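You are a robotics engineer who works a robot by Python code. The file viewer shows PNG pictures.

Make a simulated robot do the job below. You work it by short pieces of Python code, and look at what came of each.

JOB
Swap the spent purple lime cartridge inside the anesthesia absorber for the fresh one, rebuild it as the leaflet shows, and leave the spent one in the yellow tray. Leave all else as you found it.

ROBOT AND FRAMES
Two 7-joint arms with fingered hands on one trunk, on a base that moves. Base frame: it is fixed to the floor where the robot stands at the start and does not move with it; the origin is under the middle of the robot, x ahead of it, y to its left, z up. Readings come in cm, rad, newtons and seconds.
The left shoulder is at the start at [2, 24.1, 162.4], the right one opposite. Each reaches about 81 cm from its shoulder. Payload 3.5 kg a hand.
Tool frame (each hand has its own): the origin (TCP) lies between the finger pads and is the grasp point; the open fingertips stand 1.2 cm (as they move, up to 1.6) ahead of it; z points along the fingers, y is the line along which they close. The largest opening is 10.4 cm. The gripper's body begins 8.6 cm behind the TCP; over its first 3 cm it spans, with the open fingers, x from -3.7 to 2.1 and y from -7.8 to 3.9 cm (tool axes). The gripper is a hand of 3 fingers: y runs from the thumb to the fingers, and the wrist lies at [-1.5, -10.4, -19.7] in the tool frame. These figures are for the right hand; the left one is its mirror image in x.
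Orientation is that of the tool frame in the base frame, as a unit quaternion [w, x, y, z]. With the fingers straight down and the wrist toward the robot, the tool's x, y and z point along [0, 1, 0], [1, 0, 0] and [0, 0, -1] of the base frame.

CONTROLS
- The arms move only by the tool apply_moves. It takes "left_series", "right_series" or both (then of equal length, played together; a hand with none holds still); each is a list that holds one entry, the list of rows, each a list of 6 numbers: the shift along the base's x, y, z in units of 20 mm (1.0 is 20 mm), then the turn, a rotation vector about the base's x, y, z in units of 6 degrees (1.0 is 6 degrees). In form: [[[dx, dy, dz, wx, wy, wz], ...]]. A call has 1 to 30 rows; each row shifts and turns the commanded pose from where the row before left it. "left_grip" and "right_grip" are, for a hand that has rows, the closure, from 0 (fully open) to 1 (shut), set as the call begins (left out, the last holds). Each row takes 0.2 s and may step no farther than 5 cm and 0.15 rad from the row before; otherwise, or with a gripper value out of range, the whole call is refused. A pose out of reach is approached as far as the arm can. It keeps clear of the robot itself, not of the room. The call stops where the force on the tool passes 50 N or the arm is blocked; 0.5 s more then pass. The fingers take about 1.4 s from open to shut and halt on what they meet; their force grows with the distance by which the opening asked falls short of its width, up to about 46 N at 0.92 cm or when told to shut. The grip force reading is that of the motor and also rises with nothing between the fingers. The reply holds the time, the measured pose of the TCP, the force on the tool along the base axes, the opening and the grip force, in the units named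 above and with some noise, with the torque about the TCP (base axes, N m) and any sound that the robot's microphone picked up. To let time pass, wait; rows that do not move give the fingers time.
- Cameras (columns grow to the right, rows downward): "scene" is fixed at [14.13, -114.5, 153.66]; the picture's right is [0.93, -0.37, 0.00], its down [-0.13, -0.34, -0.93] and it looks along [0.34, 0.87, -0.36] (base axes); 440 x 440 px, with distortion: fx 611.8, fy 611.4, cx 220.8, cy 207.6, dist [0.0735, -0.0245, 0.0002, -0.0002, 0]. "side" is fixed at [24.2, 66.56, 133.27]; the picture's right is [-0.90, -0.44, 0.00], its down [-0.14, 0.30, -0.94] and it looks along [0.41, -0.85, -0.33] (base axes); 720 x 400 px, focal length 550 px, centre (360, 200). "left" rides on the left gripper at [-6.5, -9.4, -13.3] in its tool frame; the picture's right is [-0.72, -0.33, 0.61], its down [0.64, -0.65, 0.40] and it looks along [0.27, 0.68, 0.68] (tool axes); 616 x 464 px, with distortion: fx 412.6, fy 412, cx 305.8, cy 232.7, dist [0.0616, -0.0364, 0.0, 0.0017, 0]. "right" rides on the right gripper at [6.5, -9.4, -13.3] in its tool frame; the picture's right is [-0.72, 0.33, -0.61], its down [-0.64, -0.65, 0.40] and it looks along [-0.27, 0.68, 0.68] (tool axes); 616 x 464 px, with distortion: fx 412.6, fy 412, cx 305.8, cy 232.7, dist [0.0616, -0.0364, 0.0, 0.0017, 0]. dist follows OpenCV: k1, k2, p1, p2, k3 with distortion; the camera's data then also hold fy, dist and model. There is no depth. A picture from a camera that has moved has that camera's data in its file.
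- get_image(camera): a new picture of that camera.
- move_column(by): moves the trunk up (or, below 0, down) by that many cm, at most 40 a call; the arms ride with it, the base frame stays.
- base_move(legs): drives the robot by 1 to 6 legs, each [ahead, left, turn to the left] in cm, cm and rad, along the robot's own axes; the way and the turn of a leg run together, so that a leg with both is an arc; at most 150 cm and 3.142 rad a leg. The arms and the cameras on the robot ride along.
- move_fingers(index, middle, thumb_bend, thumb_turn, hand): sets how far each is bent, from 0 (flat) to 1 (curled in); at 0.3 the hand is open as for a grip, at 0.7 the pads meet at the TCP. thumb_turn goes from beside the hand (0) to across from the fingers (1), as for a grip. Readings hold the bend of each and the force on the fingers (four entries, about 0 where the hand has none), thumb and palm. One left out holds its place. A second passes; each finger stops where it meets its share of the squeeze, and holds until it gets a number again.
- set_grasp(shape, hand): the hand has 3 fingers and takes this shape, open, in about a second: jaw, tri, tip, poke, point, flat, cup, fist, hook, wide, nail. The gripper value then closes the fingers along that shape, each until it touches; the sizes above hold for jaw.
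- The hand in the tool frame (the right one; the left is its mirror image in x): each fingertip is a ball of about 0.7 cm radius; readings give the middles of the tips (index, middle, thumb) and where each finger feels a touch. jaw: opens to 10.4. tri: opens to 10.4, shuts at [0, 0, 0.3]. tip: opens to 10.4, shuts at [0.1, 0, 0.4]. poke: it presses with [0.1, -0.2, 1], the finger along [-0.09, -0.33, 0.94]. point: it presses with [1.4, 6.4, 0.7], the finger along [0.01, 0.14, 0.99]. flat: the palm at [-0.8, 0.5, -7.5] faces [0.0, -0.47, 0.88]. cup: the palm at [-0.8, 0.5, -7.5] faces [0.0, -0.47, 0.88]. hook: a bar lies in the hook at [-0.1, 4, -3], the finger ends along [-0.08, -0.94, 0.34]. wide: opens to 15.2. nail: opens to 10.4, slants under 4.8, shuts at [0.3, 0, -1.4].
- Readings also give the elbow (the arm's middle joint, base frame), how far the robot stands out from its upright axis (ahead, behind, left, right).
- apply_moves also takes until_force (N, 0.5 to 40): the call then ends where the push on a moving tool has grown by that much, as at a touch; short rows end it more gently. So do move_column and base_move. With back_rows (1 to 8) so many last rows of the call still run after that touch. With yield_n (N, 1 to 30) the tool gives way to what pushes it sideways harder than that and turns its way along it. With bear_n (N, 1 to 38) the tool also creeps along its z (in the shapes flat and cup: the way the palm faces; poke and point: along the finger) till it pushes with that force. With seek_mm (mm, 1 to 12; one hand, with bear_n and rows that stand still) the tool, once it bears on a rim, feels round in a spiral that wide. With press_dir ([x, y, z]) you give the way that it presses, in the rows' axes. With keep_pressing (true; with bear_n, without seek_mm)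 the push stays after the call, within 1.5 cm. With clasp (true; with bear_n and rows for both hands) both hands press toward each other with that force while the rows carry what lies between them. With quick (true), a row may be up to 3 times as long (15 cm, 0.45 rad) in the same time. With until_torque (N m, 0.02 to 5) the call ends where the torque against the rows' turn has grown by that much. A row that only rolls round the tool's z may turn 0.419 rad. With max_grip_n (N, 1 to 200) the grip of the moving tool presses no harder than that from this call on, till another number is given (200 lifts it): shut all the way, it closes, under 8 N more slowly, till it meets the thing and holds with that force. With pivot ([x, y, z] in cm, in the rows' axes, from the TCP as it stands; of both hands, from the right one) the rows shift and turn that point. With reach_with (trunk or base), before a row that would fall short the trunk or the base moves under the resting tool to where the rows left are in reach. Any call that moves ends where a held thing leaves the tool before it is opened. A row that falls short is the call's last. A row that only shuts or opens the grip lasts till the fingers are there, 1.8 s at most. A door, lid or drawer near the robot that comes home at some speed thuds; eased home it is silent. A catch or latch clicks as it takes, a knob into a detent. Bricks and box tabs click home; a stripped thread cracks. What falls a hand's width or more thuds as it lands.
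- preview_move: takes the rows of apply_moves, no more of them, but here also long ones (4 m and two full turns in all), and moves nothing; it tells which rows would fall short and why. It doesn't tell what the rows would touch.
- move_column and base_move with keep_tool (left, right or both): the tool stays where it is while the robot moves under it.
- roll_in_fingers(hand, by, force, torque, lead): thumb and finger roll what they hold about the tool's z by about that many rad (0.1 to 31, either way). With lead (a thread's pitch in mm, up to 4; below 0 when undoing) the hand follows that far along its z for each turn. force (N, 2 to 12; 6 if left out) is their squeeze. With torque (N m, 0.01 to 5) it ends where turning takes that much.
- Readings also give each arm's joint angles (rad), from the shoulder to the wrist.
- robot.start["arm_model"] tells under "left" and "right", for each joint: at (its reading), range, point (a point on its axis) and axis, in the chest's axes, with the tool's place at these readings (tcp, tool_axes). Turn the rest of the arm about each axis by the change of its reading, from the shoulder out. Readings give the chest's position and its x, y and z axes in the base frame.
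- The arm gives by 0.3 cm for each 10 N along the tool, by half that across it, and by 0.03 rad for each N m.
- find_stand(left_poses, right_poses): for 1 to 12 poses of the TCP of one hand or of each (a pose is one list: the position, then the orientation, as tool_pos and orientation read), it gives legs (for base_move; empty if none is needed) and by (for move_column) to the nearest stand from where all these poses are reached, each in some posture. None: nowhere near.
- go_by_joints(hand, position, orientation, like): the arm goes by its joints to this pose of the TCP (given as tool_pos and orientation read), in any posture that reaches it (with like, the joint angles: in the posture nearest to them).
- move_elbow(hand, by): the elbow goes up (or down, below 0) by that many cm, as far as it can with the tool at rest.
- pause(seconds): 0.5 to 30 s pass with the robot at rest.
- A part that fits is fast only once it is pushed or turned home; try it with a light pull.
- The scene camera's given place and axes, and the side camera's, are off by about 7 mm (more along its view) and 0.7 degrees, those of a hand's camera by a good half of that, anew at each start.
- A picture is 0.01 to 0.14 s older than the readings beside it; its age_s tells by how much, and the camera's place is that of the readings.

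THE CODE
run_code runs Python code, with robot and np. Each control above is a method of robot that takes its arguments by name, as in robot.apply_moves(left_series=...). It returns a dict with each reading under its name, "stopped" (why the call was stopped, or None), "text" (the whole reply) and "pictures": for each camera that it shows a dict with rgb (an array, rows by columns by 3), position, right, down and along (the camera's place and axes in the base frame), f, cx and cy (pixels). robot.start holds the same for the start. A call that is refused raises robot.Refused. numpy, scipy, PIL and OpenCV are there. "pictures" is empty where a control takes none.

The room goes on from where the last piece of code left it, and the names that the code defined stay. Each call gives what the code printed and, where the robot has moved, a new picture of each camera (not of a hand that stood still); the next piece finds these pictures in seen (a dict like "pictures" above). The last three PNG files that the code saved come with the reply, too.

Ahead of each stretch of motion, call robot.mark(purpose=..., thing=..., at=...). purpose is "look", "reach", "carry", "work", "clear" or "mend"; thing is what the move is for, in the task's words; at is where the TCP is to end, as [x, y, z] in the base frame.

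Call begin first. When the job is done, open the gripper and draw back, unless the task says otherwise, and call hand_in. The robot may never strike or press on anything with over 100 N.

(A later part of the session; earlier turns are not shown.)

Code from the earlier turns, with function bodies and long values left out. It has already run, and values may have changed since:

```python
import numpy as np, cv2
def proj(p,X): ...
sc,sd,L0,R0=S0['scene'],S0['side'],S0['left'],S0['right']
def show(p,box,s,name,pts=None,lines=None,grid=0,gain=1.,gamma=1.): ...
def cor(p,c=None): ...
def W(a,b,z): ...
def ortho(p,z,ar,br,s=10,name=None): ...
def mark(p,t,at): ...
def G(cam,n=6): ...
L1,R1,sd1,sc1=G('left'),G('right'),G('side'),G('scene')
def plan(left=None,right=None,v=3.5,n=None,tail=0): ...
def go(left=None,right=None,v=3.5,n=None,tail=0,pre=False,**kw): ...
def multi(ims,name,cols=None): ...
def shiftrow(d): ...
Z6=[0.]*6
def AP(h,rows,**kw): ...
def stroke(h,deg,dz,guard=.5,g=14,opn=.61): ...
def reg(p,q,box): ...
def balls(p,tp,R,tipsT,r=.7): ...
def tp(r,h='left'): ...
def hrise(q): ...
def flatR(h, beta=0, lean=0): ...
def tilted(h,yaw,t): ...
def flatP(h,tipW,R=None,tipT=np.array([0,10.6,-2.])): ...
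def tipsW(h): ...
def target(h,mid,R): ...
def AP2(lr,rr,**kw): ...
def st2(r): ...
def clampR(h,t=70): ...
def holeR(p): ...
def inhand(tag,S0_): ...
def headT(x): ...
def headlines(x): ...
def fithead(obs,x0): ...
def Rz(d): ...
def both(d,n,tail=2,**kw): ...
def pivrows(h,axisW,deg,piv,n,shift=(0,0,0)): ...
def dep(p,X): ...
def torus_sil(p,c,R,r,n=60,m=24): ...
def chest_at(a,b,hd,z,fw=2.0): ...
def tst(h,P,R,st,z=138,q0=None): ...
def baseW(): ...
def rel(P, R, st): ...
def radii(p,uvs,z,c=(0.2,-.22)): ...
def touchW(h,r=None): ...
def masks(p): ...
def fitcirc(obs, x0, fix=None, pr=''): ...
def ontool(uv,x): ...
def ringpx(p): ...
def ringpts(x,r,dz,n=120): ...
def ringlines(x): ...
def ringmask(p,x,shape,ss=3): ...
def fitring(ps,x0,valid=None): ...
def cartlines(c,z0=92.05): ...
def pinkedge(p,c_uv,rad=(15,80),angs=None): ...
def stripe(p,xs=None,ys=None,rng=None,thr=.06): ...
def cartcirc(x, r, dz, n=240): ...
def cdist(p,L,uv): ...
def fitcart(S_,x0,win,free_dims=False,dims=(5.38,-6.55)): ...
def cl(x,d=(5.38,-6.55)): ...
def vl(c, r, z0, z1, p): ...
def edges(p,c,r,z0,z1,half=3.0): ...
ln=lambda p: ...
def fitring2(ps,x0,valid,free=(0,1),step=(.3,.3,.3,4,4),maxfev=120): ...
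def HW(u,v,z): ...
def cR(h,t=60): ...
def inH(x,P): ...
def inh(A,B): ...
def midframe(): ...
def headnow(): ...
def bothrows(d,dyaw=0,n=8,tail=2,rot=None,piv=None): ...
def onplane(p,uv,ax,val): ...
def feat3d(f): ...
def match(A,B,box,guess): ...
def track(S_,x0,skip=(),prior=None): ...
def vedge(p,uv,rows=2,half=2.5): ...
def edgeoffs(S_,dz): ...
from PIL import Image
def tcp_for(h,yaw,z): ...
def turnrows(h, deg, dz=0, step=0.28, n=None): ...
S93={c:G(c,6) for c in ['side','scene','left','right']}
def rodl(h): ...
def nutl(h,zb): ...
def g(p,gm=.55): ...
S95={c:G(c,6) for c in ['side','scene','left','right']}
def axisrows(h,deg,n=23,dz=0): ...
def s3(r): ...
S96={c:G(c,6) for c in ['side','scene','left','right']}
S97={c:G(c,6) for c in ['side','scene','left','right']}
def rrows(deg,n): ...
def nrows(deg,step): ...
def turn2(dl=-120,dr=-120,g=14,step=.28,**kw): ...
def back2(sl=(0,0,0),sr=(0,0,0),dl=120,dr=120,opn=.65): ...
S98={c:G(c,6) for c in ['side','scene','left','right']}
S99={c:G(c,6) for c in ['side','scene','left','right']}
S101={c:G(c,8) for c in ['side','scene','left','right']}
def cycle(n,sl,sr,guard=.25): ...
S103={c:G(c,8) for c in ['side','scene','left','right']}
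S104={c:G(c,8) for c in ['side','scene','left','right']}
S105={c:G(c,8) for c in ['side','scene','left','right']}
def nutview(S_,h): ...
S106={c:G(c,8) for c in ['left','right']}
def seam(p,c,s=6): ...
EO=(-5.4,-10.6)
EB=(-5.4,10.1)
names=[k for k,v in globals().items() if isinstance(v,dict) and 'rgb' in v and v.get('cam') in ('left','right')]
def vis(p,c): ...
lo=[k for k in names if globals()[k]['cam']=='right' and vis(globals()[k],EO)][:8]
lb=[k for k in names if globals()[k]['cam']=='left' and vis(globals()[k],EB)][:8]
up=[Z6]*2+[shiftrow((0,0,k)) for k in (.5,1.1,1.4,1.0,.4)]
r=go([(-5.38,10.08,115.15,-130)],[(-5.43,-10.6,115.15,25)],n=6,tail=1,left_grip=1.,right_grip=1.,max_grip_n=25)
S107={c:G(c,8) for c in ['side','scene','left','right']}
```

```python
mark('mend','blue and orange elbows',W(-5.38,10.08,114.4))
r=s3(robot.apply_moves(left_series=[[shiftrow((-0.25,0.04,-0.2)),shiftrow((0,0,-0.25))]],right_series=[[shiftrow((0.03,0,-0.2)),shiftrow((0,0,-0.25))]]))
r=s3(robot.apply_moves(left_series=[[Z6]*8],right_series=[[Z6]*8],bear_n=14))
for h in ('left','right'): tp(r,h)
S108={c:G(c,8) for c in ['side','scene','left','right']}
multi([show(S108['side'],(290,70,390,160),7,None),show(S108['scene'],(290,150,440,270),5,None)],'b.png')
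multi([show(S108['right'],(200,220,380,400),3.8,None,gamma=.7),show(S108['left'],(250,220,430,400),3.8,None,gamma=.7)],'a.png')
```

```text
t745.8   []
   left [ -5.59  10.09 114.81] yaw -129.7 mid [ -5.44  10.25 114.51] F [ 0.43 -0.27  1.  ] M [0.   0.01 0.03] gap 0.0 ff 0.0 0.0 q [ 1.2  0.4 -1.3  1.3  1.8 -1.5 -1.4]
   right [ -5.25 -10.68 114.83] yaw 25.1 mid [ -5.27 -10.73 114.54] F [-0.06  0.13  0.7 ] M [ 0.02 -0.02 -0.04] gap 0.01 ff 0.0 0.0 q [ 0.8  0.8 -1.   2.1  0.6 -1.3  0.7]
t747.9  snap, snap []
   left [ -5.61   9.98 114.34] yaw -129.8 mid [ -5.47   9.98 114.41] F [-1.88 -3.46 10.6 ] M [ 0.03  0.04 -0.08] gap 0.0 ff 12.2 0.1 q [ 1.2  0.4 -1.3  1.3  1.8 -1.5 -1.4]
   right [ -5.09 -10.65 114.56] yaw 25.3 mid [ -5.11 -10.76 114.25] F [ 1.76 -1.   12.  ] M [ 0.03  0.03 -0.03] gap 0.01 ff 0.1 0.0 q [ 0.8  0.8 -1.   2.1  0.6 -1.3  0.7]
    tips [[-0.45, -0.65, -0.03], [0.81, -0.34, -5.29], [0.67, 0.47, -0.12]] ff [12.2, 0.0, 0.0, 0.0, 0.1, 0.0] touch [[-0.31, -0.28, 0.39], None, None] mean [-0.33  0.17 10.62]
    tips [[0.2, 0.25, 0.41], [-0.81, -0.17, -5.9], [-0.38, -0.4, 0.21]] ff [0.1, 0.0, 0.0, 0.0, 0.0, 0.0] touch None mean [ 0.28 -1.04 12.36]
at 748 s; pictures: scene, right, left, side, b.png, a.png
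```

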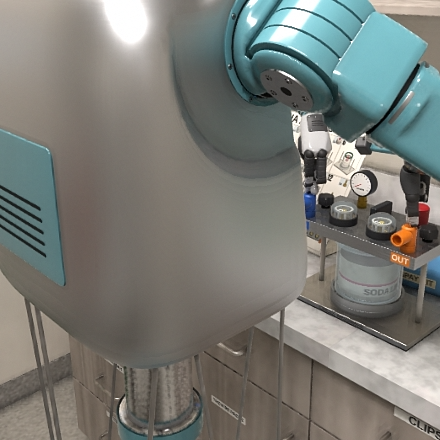

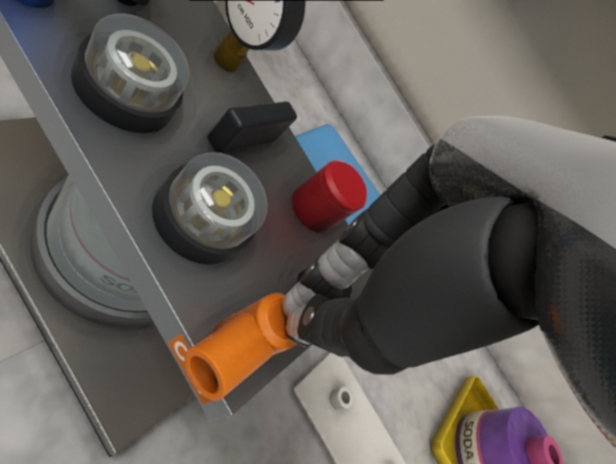

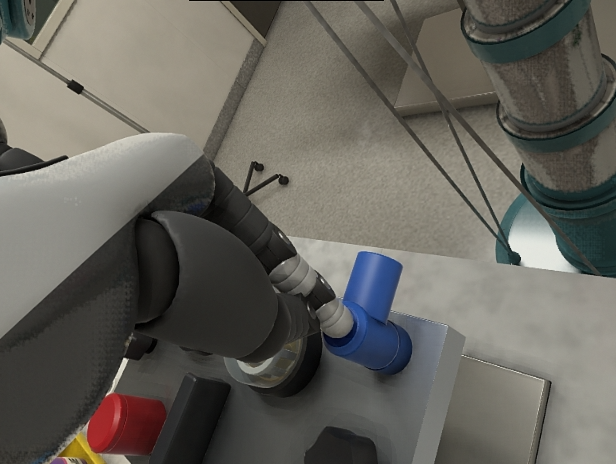

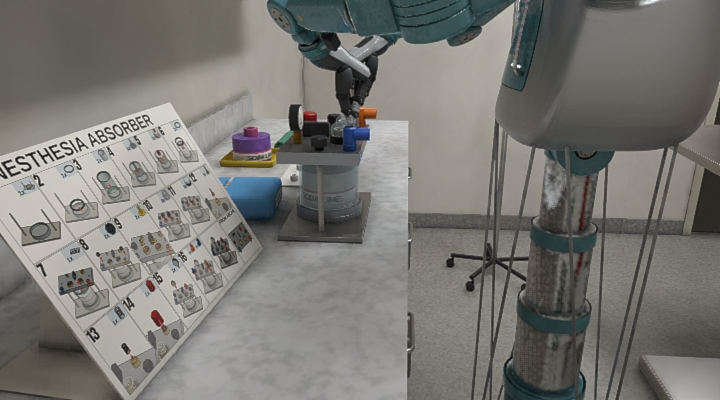

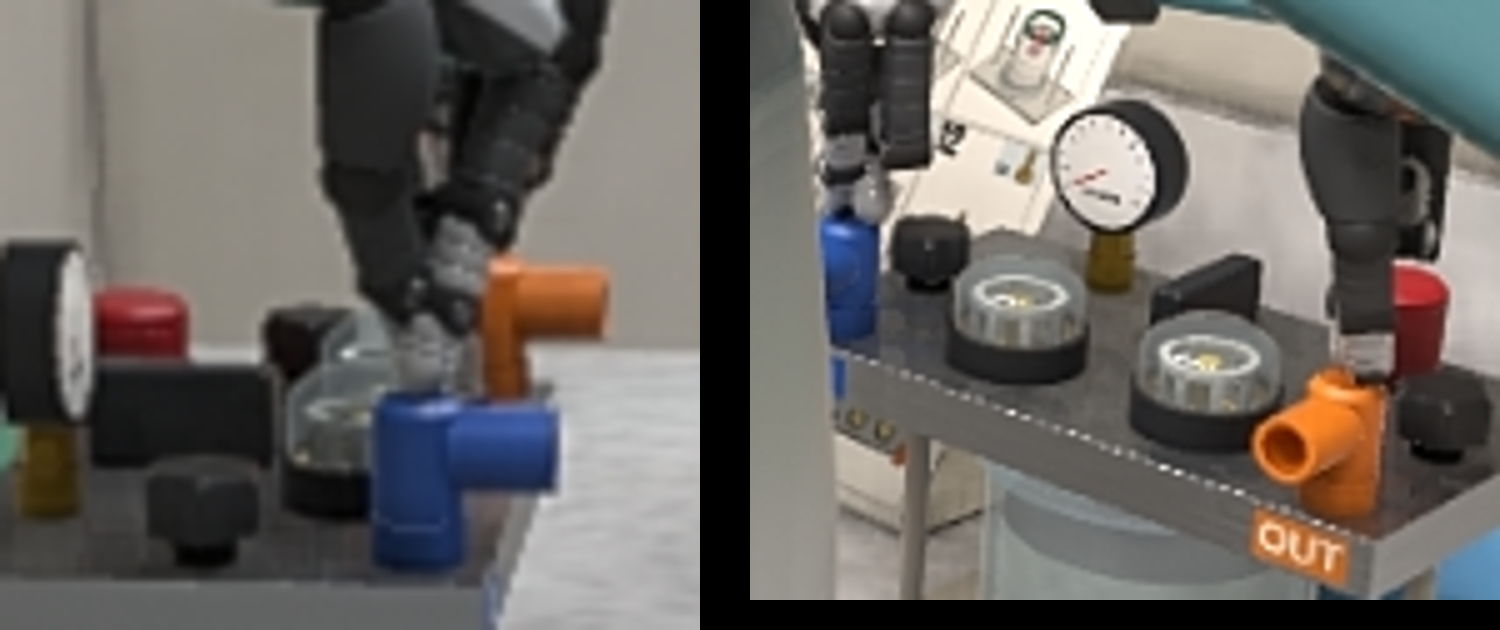

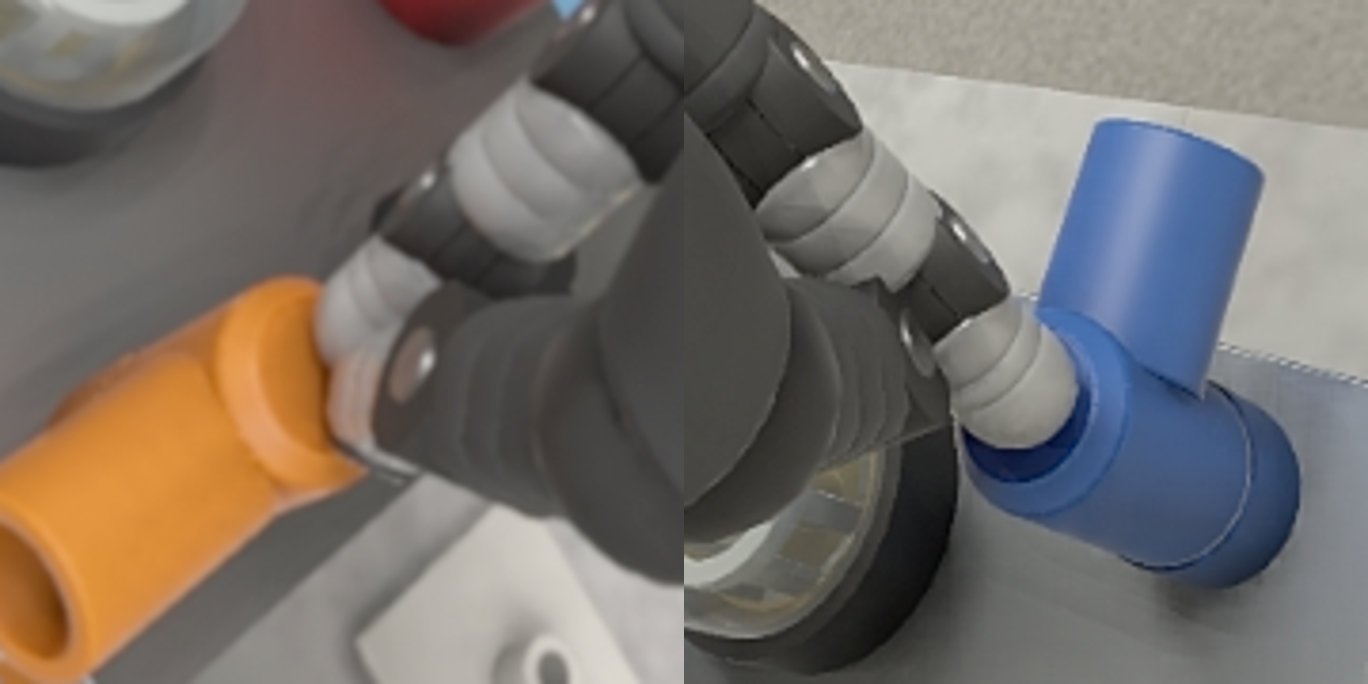

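```python
mark('clear','anesthesia absorber',W(-5.5,10.1,120))
up=[shiftrow((0,0,k)) for k in (.4,.9,1.4,1.5,1.1,.5)]
r=s3(robot.apply_moves(left_series=[up],right_series=[up]))
S109={c:G(c,10) for c in ['side','scene','left','right']}
multi([show(S109['side'],(270,90,390,250),5,None),show(sd1,(270,90,390,250),5,None)],'a.png')
multi([show(S109['scene'],(290,150,440,350),4,None),show(sc1,(290,150,440,350),4,None)],'b.png')
x=track(S109,[0.19,-0.22,109.03,0,0,0])
```

```text
t749.6   []
   left [ -5.55  10.07 119.8 ] yaw -129.7 mid [ -5.37  10.02 119.81] F [ 0.06 -0.13 -0.6 ] M [-0.03 -0.02  0.02] gap 0.0 ff 0.0 0.1 q [ 1.2  0.4 -1.2  1.4  1.9 -1.6 -1.3]
   right [ -5.24 -10.57 119.64] yaw 25.3 mid [ -5.27 -10.68 119.33] F [ 0.29 -0.65 -0.2 ] M [-0.03 -0.02  0.03] gap 0.01 ff 0.0 0.0 q [ 0.9  0.8 -1.   2.2  0.7 -1.4  0.7]
head [  0.18  -0.27 108.99   0.01   0.19  -0.28] blue(0.97)[ 0.1 -0.1] fin(0.99)[-0.1  0.1] orange(0.96)[ 0.2 -0.1] BL(0.97)[-0.1  0. ] FL(0.98)[0.  0.2] dome(0.95)[-0.  0.] OUT(0.95)[0.2 0.1] domeL(0.98)[ 0. -0.] domeR(0.98)[-0.1  0. ] blue(0.94)[-0.  -0.2]
  hole L off [ 0.04 -0.05] bottom z 106.91
  hole R off [-0.07 -0.05] bottom z 106.91
at 756 s; pictures: scene, right, left, side, a.png, b.png
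```

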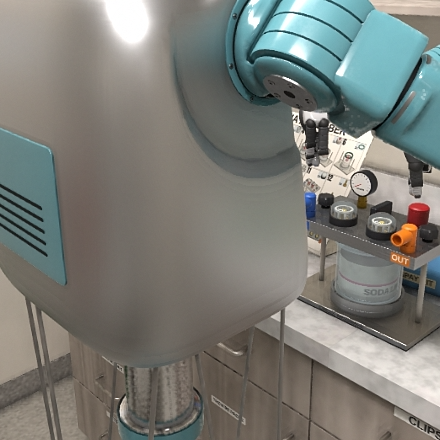

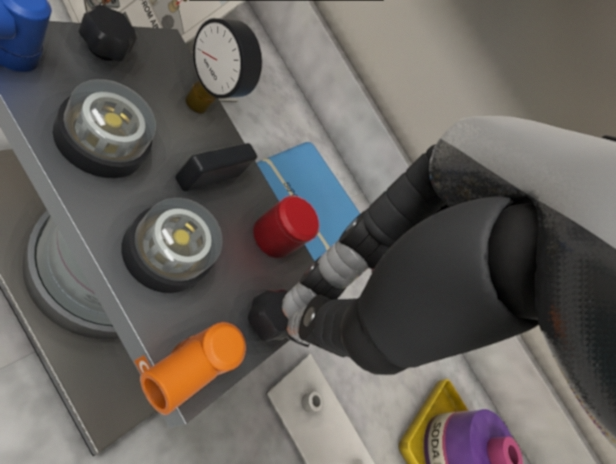

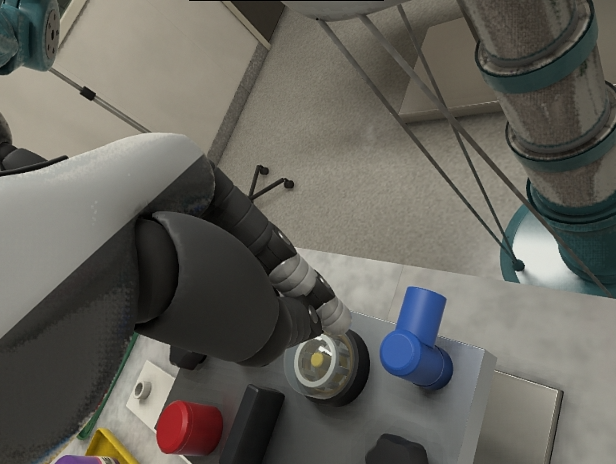

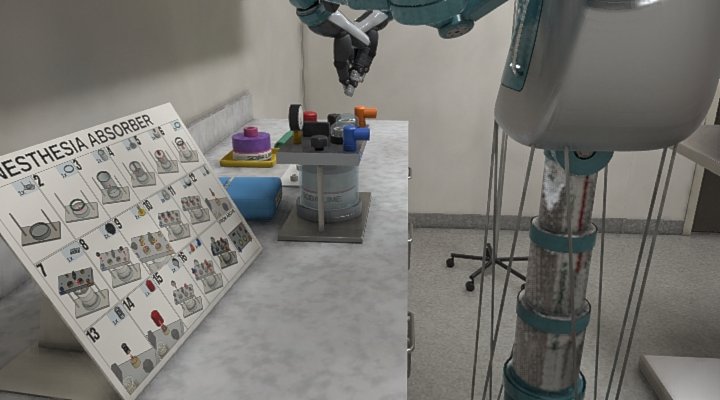

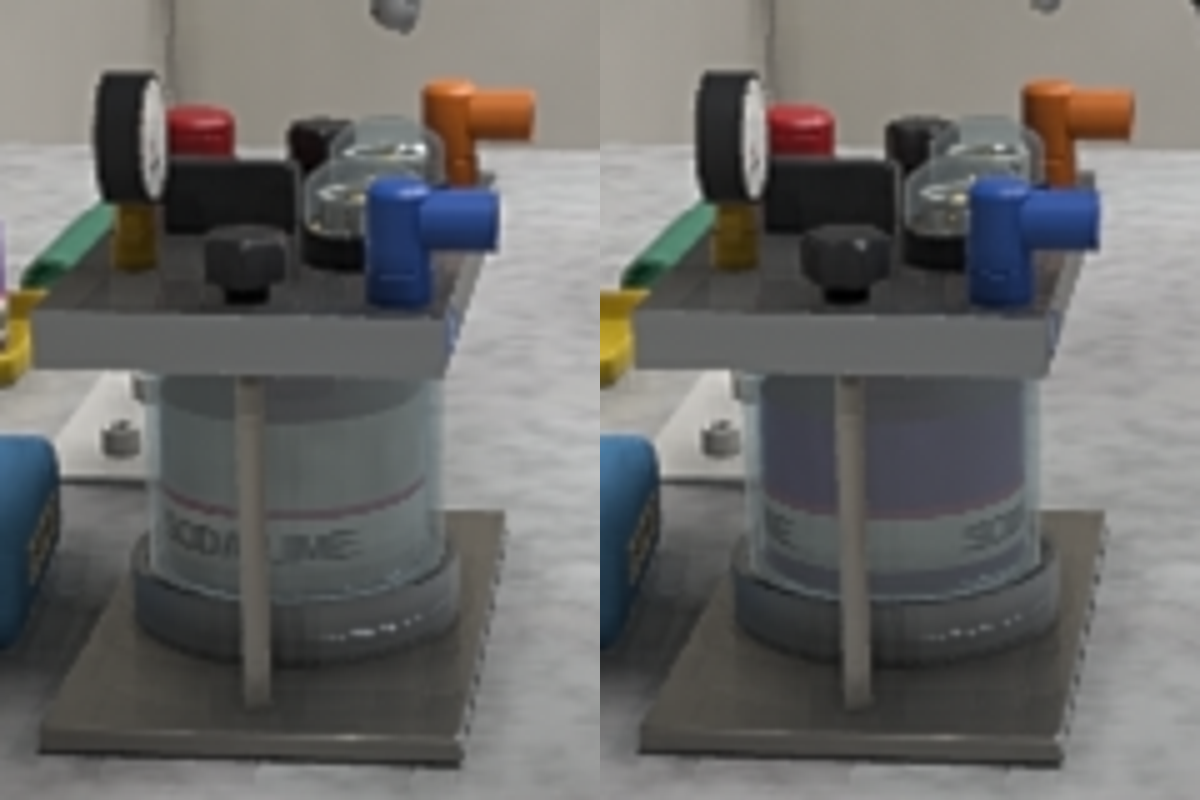

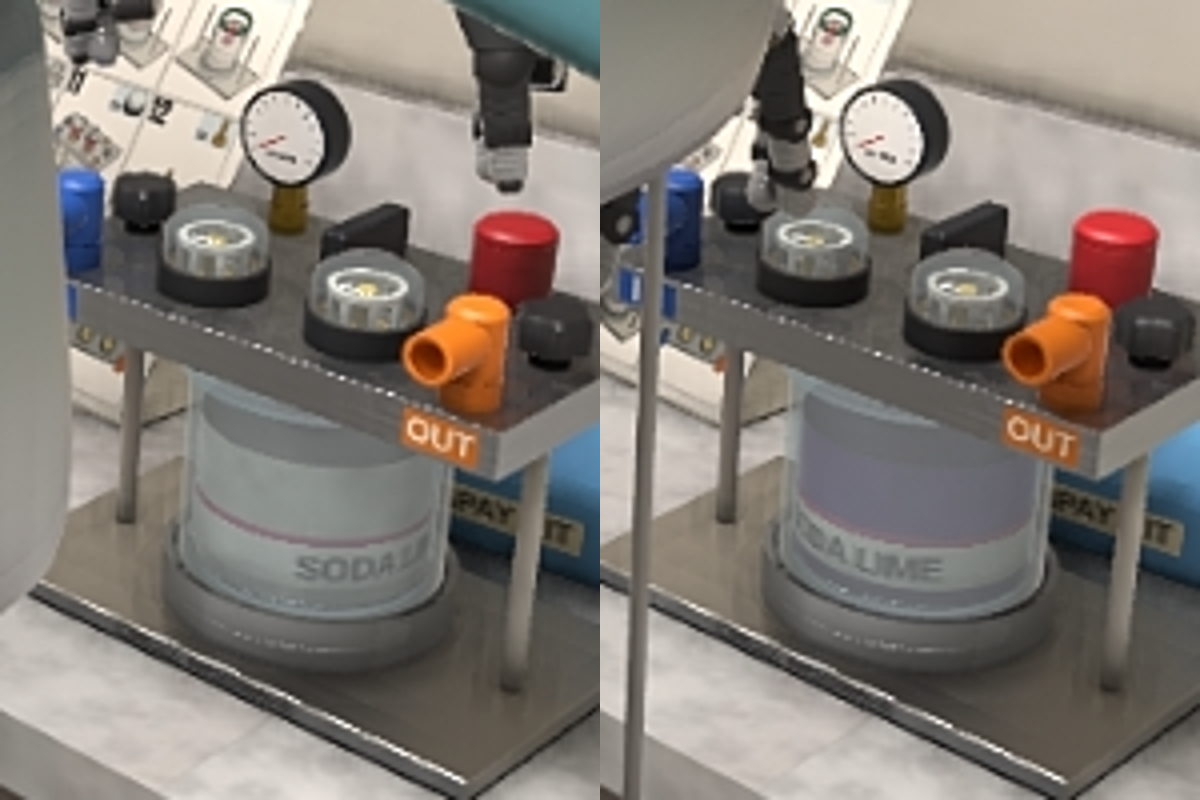

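```python
wl=[(-15,21,122,-75)]; wr=[(-14,-24,122,35)]
pv=robot.preview_move(**plan(wl,wr,v=3.2))['text']; print(pv.split('\n')[0])
if pv.startswith('every row'):
    mark('clear','anesthesia absorber',W(-15,21,122))
    r=go(wl,wr,v=3.2,tail=1,left_grip=0.,right_grip=0.)
S110={c:G(c,10) for c in ['side','scene','left','right']}
multi([show(S110['side'],(0,70,440,400),1.6,None),show(sd,(0,70,440,400),1.6,None)],'a.png')
multi([show(S110['side'],(205,105,325,215),6,None),show(sd,(205,105,325,215),6,None)],'b.png')
```

```text
every row is in reach
t 761.0 stopped: None
  left W [-15.08  20.92 121.91] yaw -75.1 z [ 0. -0. -1.] F [ 0.54  0.01 -1.  ] M [-0.03 -0.01  0.  ] gap 9.45 grip 0.0 ff [0.0, 0.0, 0.1, 0.0, 0.0, 0.1] q [1.021, 1.21, -1.122, 2.302, 1.557, -1.011, -0.307] elb [-32.21  54.16 140.66]
  right W [-13.93 -24.09 122.16] yaw 34.5 z [-0. -0. -1.] F [ 0.22  0.02 -0.6 ] M [-0.01 -0.03 -0.01] gap 9.54 grip 0.0 ff [0.0, 0.1, 0.1, 0.0, 0.0, 0.1] q [0.634, 1.508, -0.789, 2.435, 1.18, -0.894, 0.386] elb [-41.39 -51.04 144.07]
  KEYS {"left joints allow a turn about the tool's z of": [3.316, -0.524], "right joints allow a turn about the tool's z of": [0.175, -3.665]}
at 768 s; pictures: scene, right, left, side, a.png, b.png
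```

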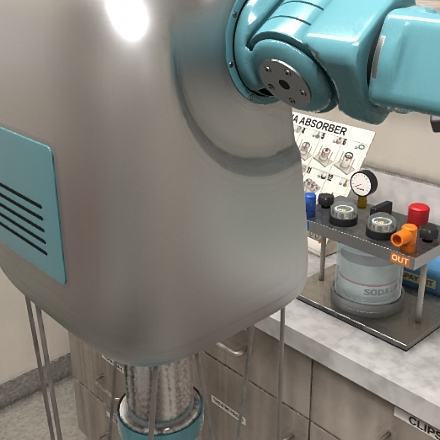

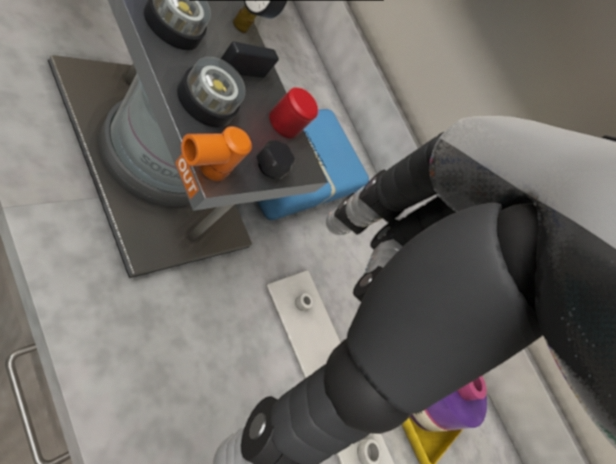

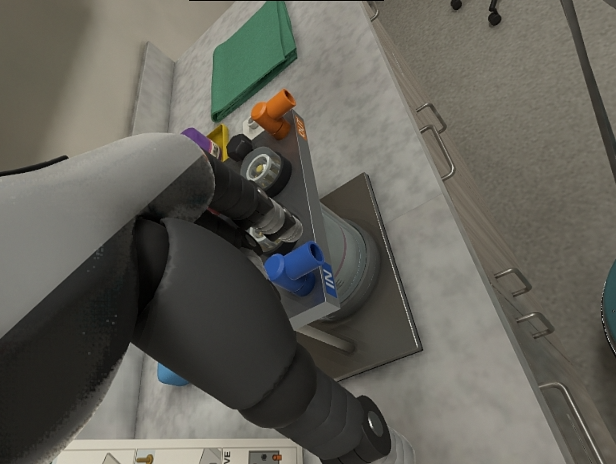

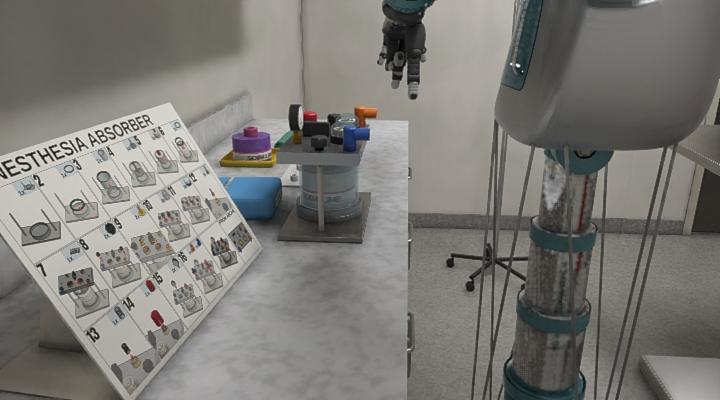

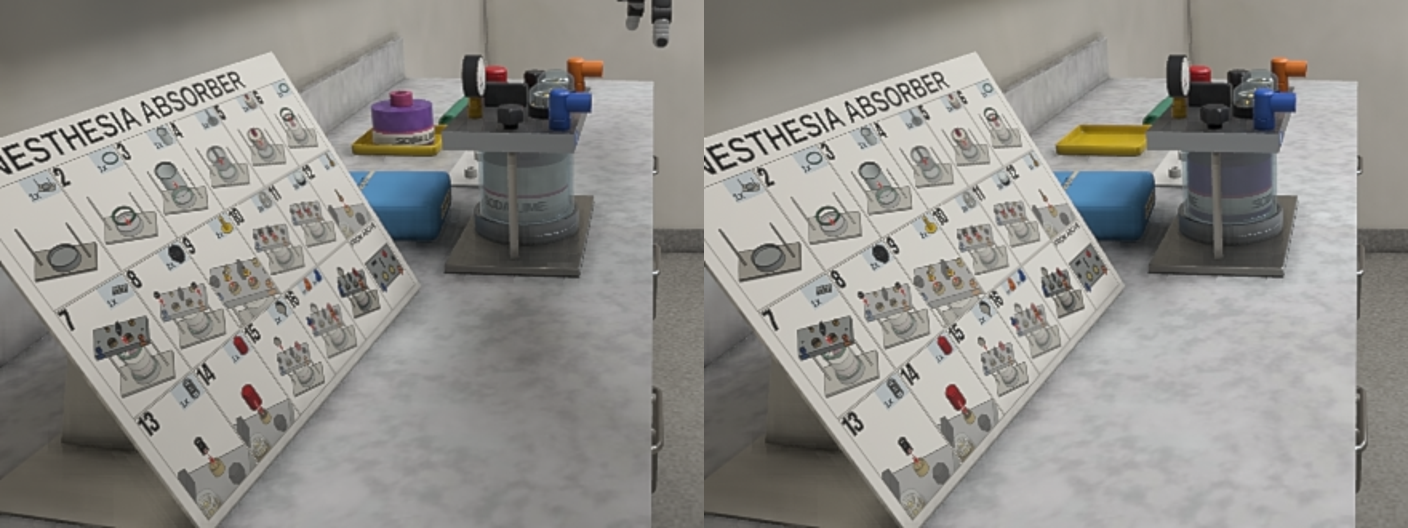

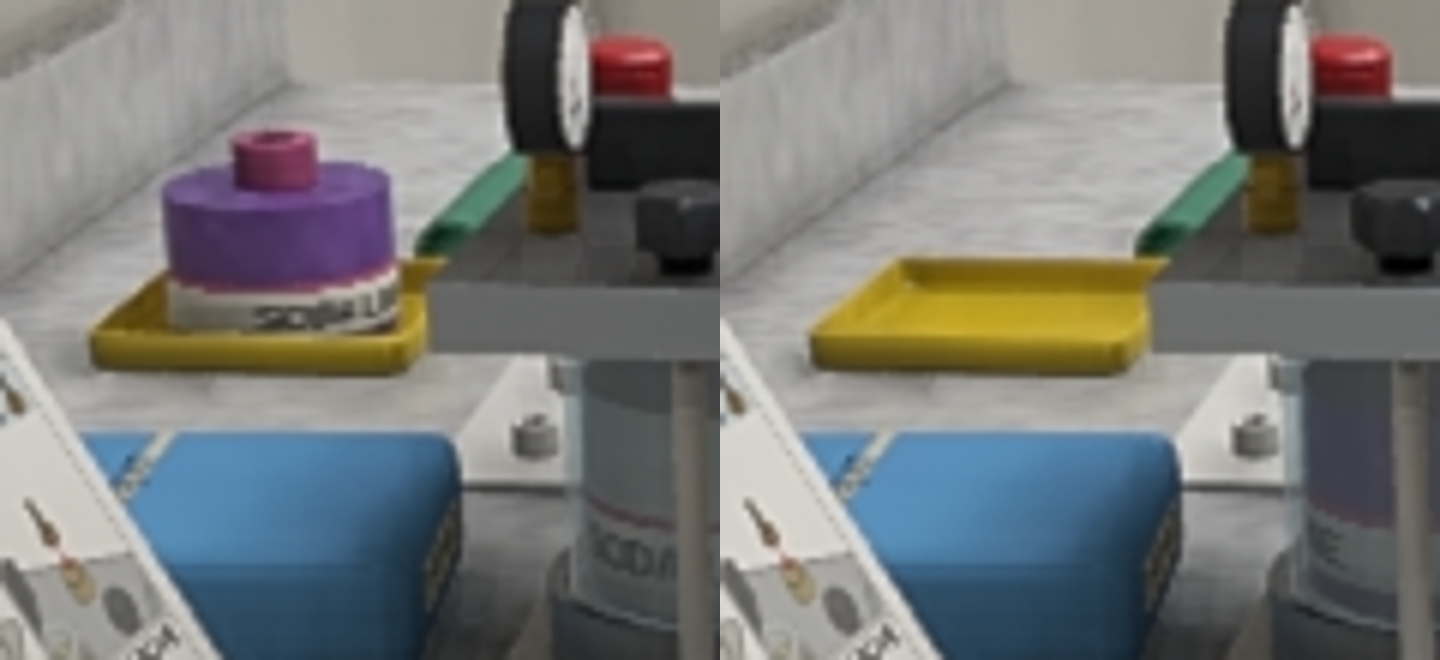

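```python
S111={c:G(c,10) for c in ['side','scene','left','right']}
ims=[]
for c in ['side','scene','left','right']:
    A=cv2.GaussianBlur(S110[c]['rgb'].astype(np.float32),(0,0),.8); B=cv2.GaussianBlur(S111[c]['rgb'].astype(np.float32),(0,0),.8)
    D=np.abs(A-B*A.mean()/B.mean()).max(2); print(c,D.max(),np.unravel_index(D.argmax(),D.shape))
    ims.append(Image.fromarray(np.clip(D*10,0,255).astype(np.uint8)).convert('RGB'))
multi(ims,'a.png',2)
multi([show(S111['right'],(130,0,340,210),3.3,None,gamma=.8),show(S111['left'],(200,80,380,330),2.8,None,gamma=.8)],'b.png')
multi([show(S109['right'],(40,70,240,300),3.2,None,gamma=.8),show(S107['right'],(60,10,260,280),2.8,None,gamma=.8)],'c.png')
```

```text
side 15.119148 (np.int64(292), np.int64(562))
scene 5.609581 (np.int64(389), np.int64(169))
left 7.42778 (np.int64(323), np.int64(603))
right 6.483078 (np.int64(458), np.int64(214))
at 776 s; pictures: a.png, b.png, c.png
```

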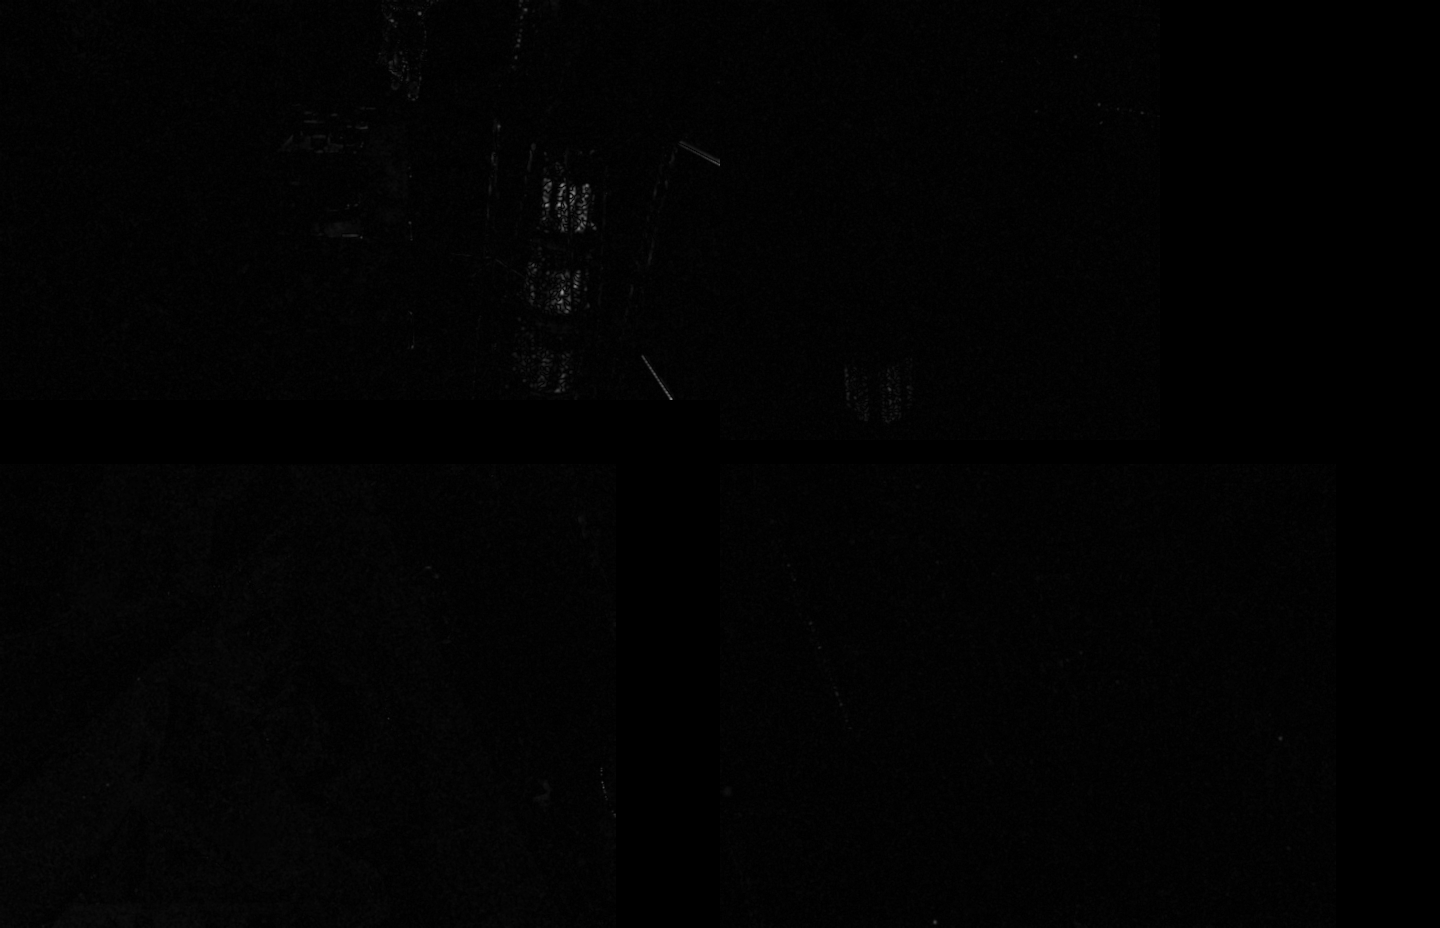

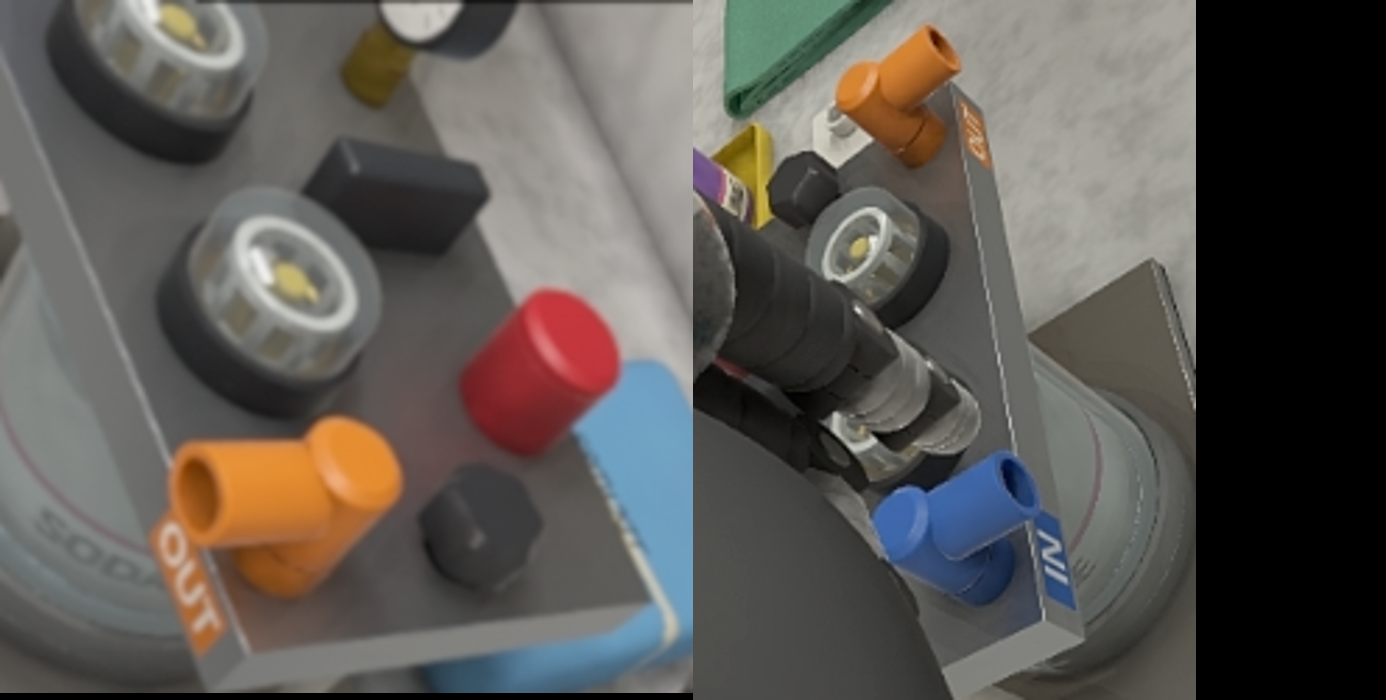

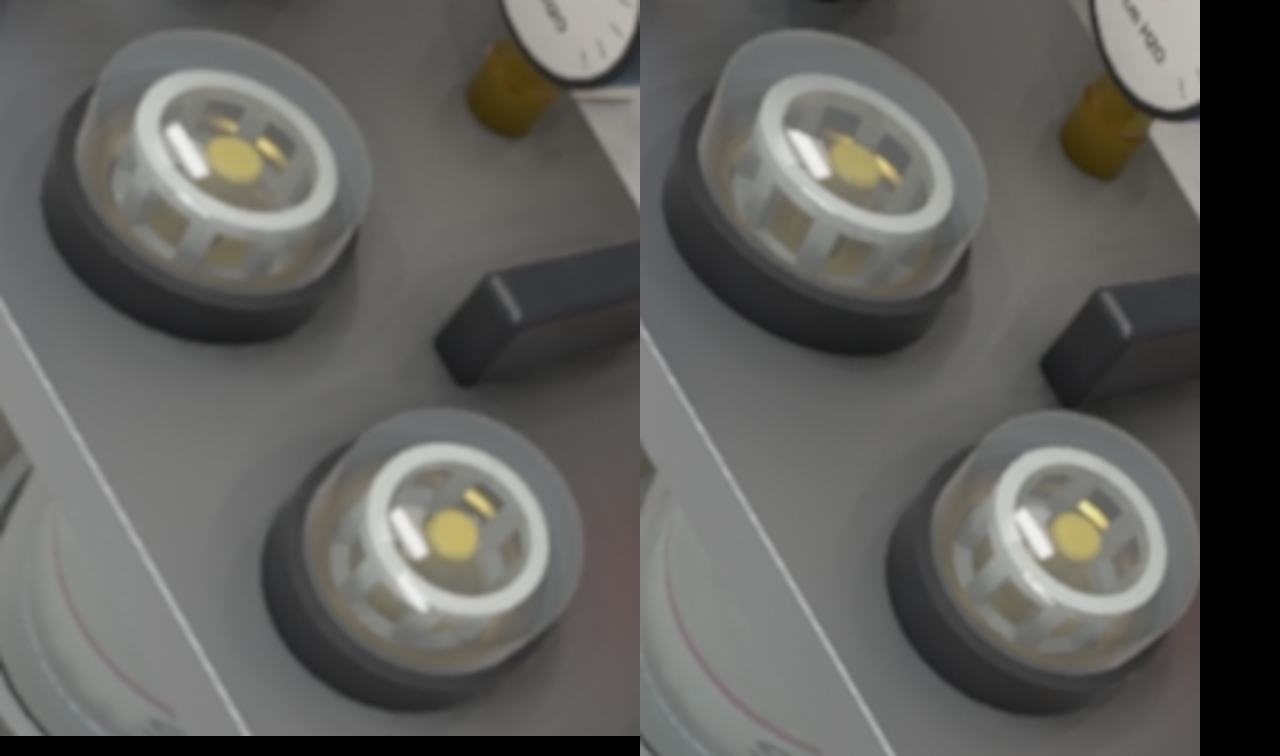

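Request:
hand_in()

```text
Handed in.
```

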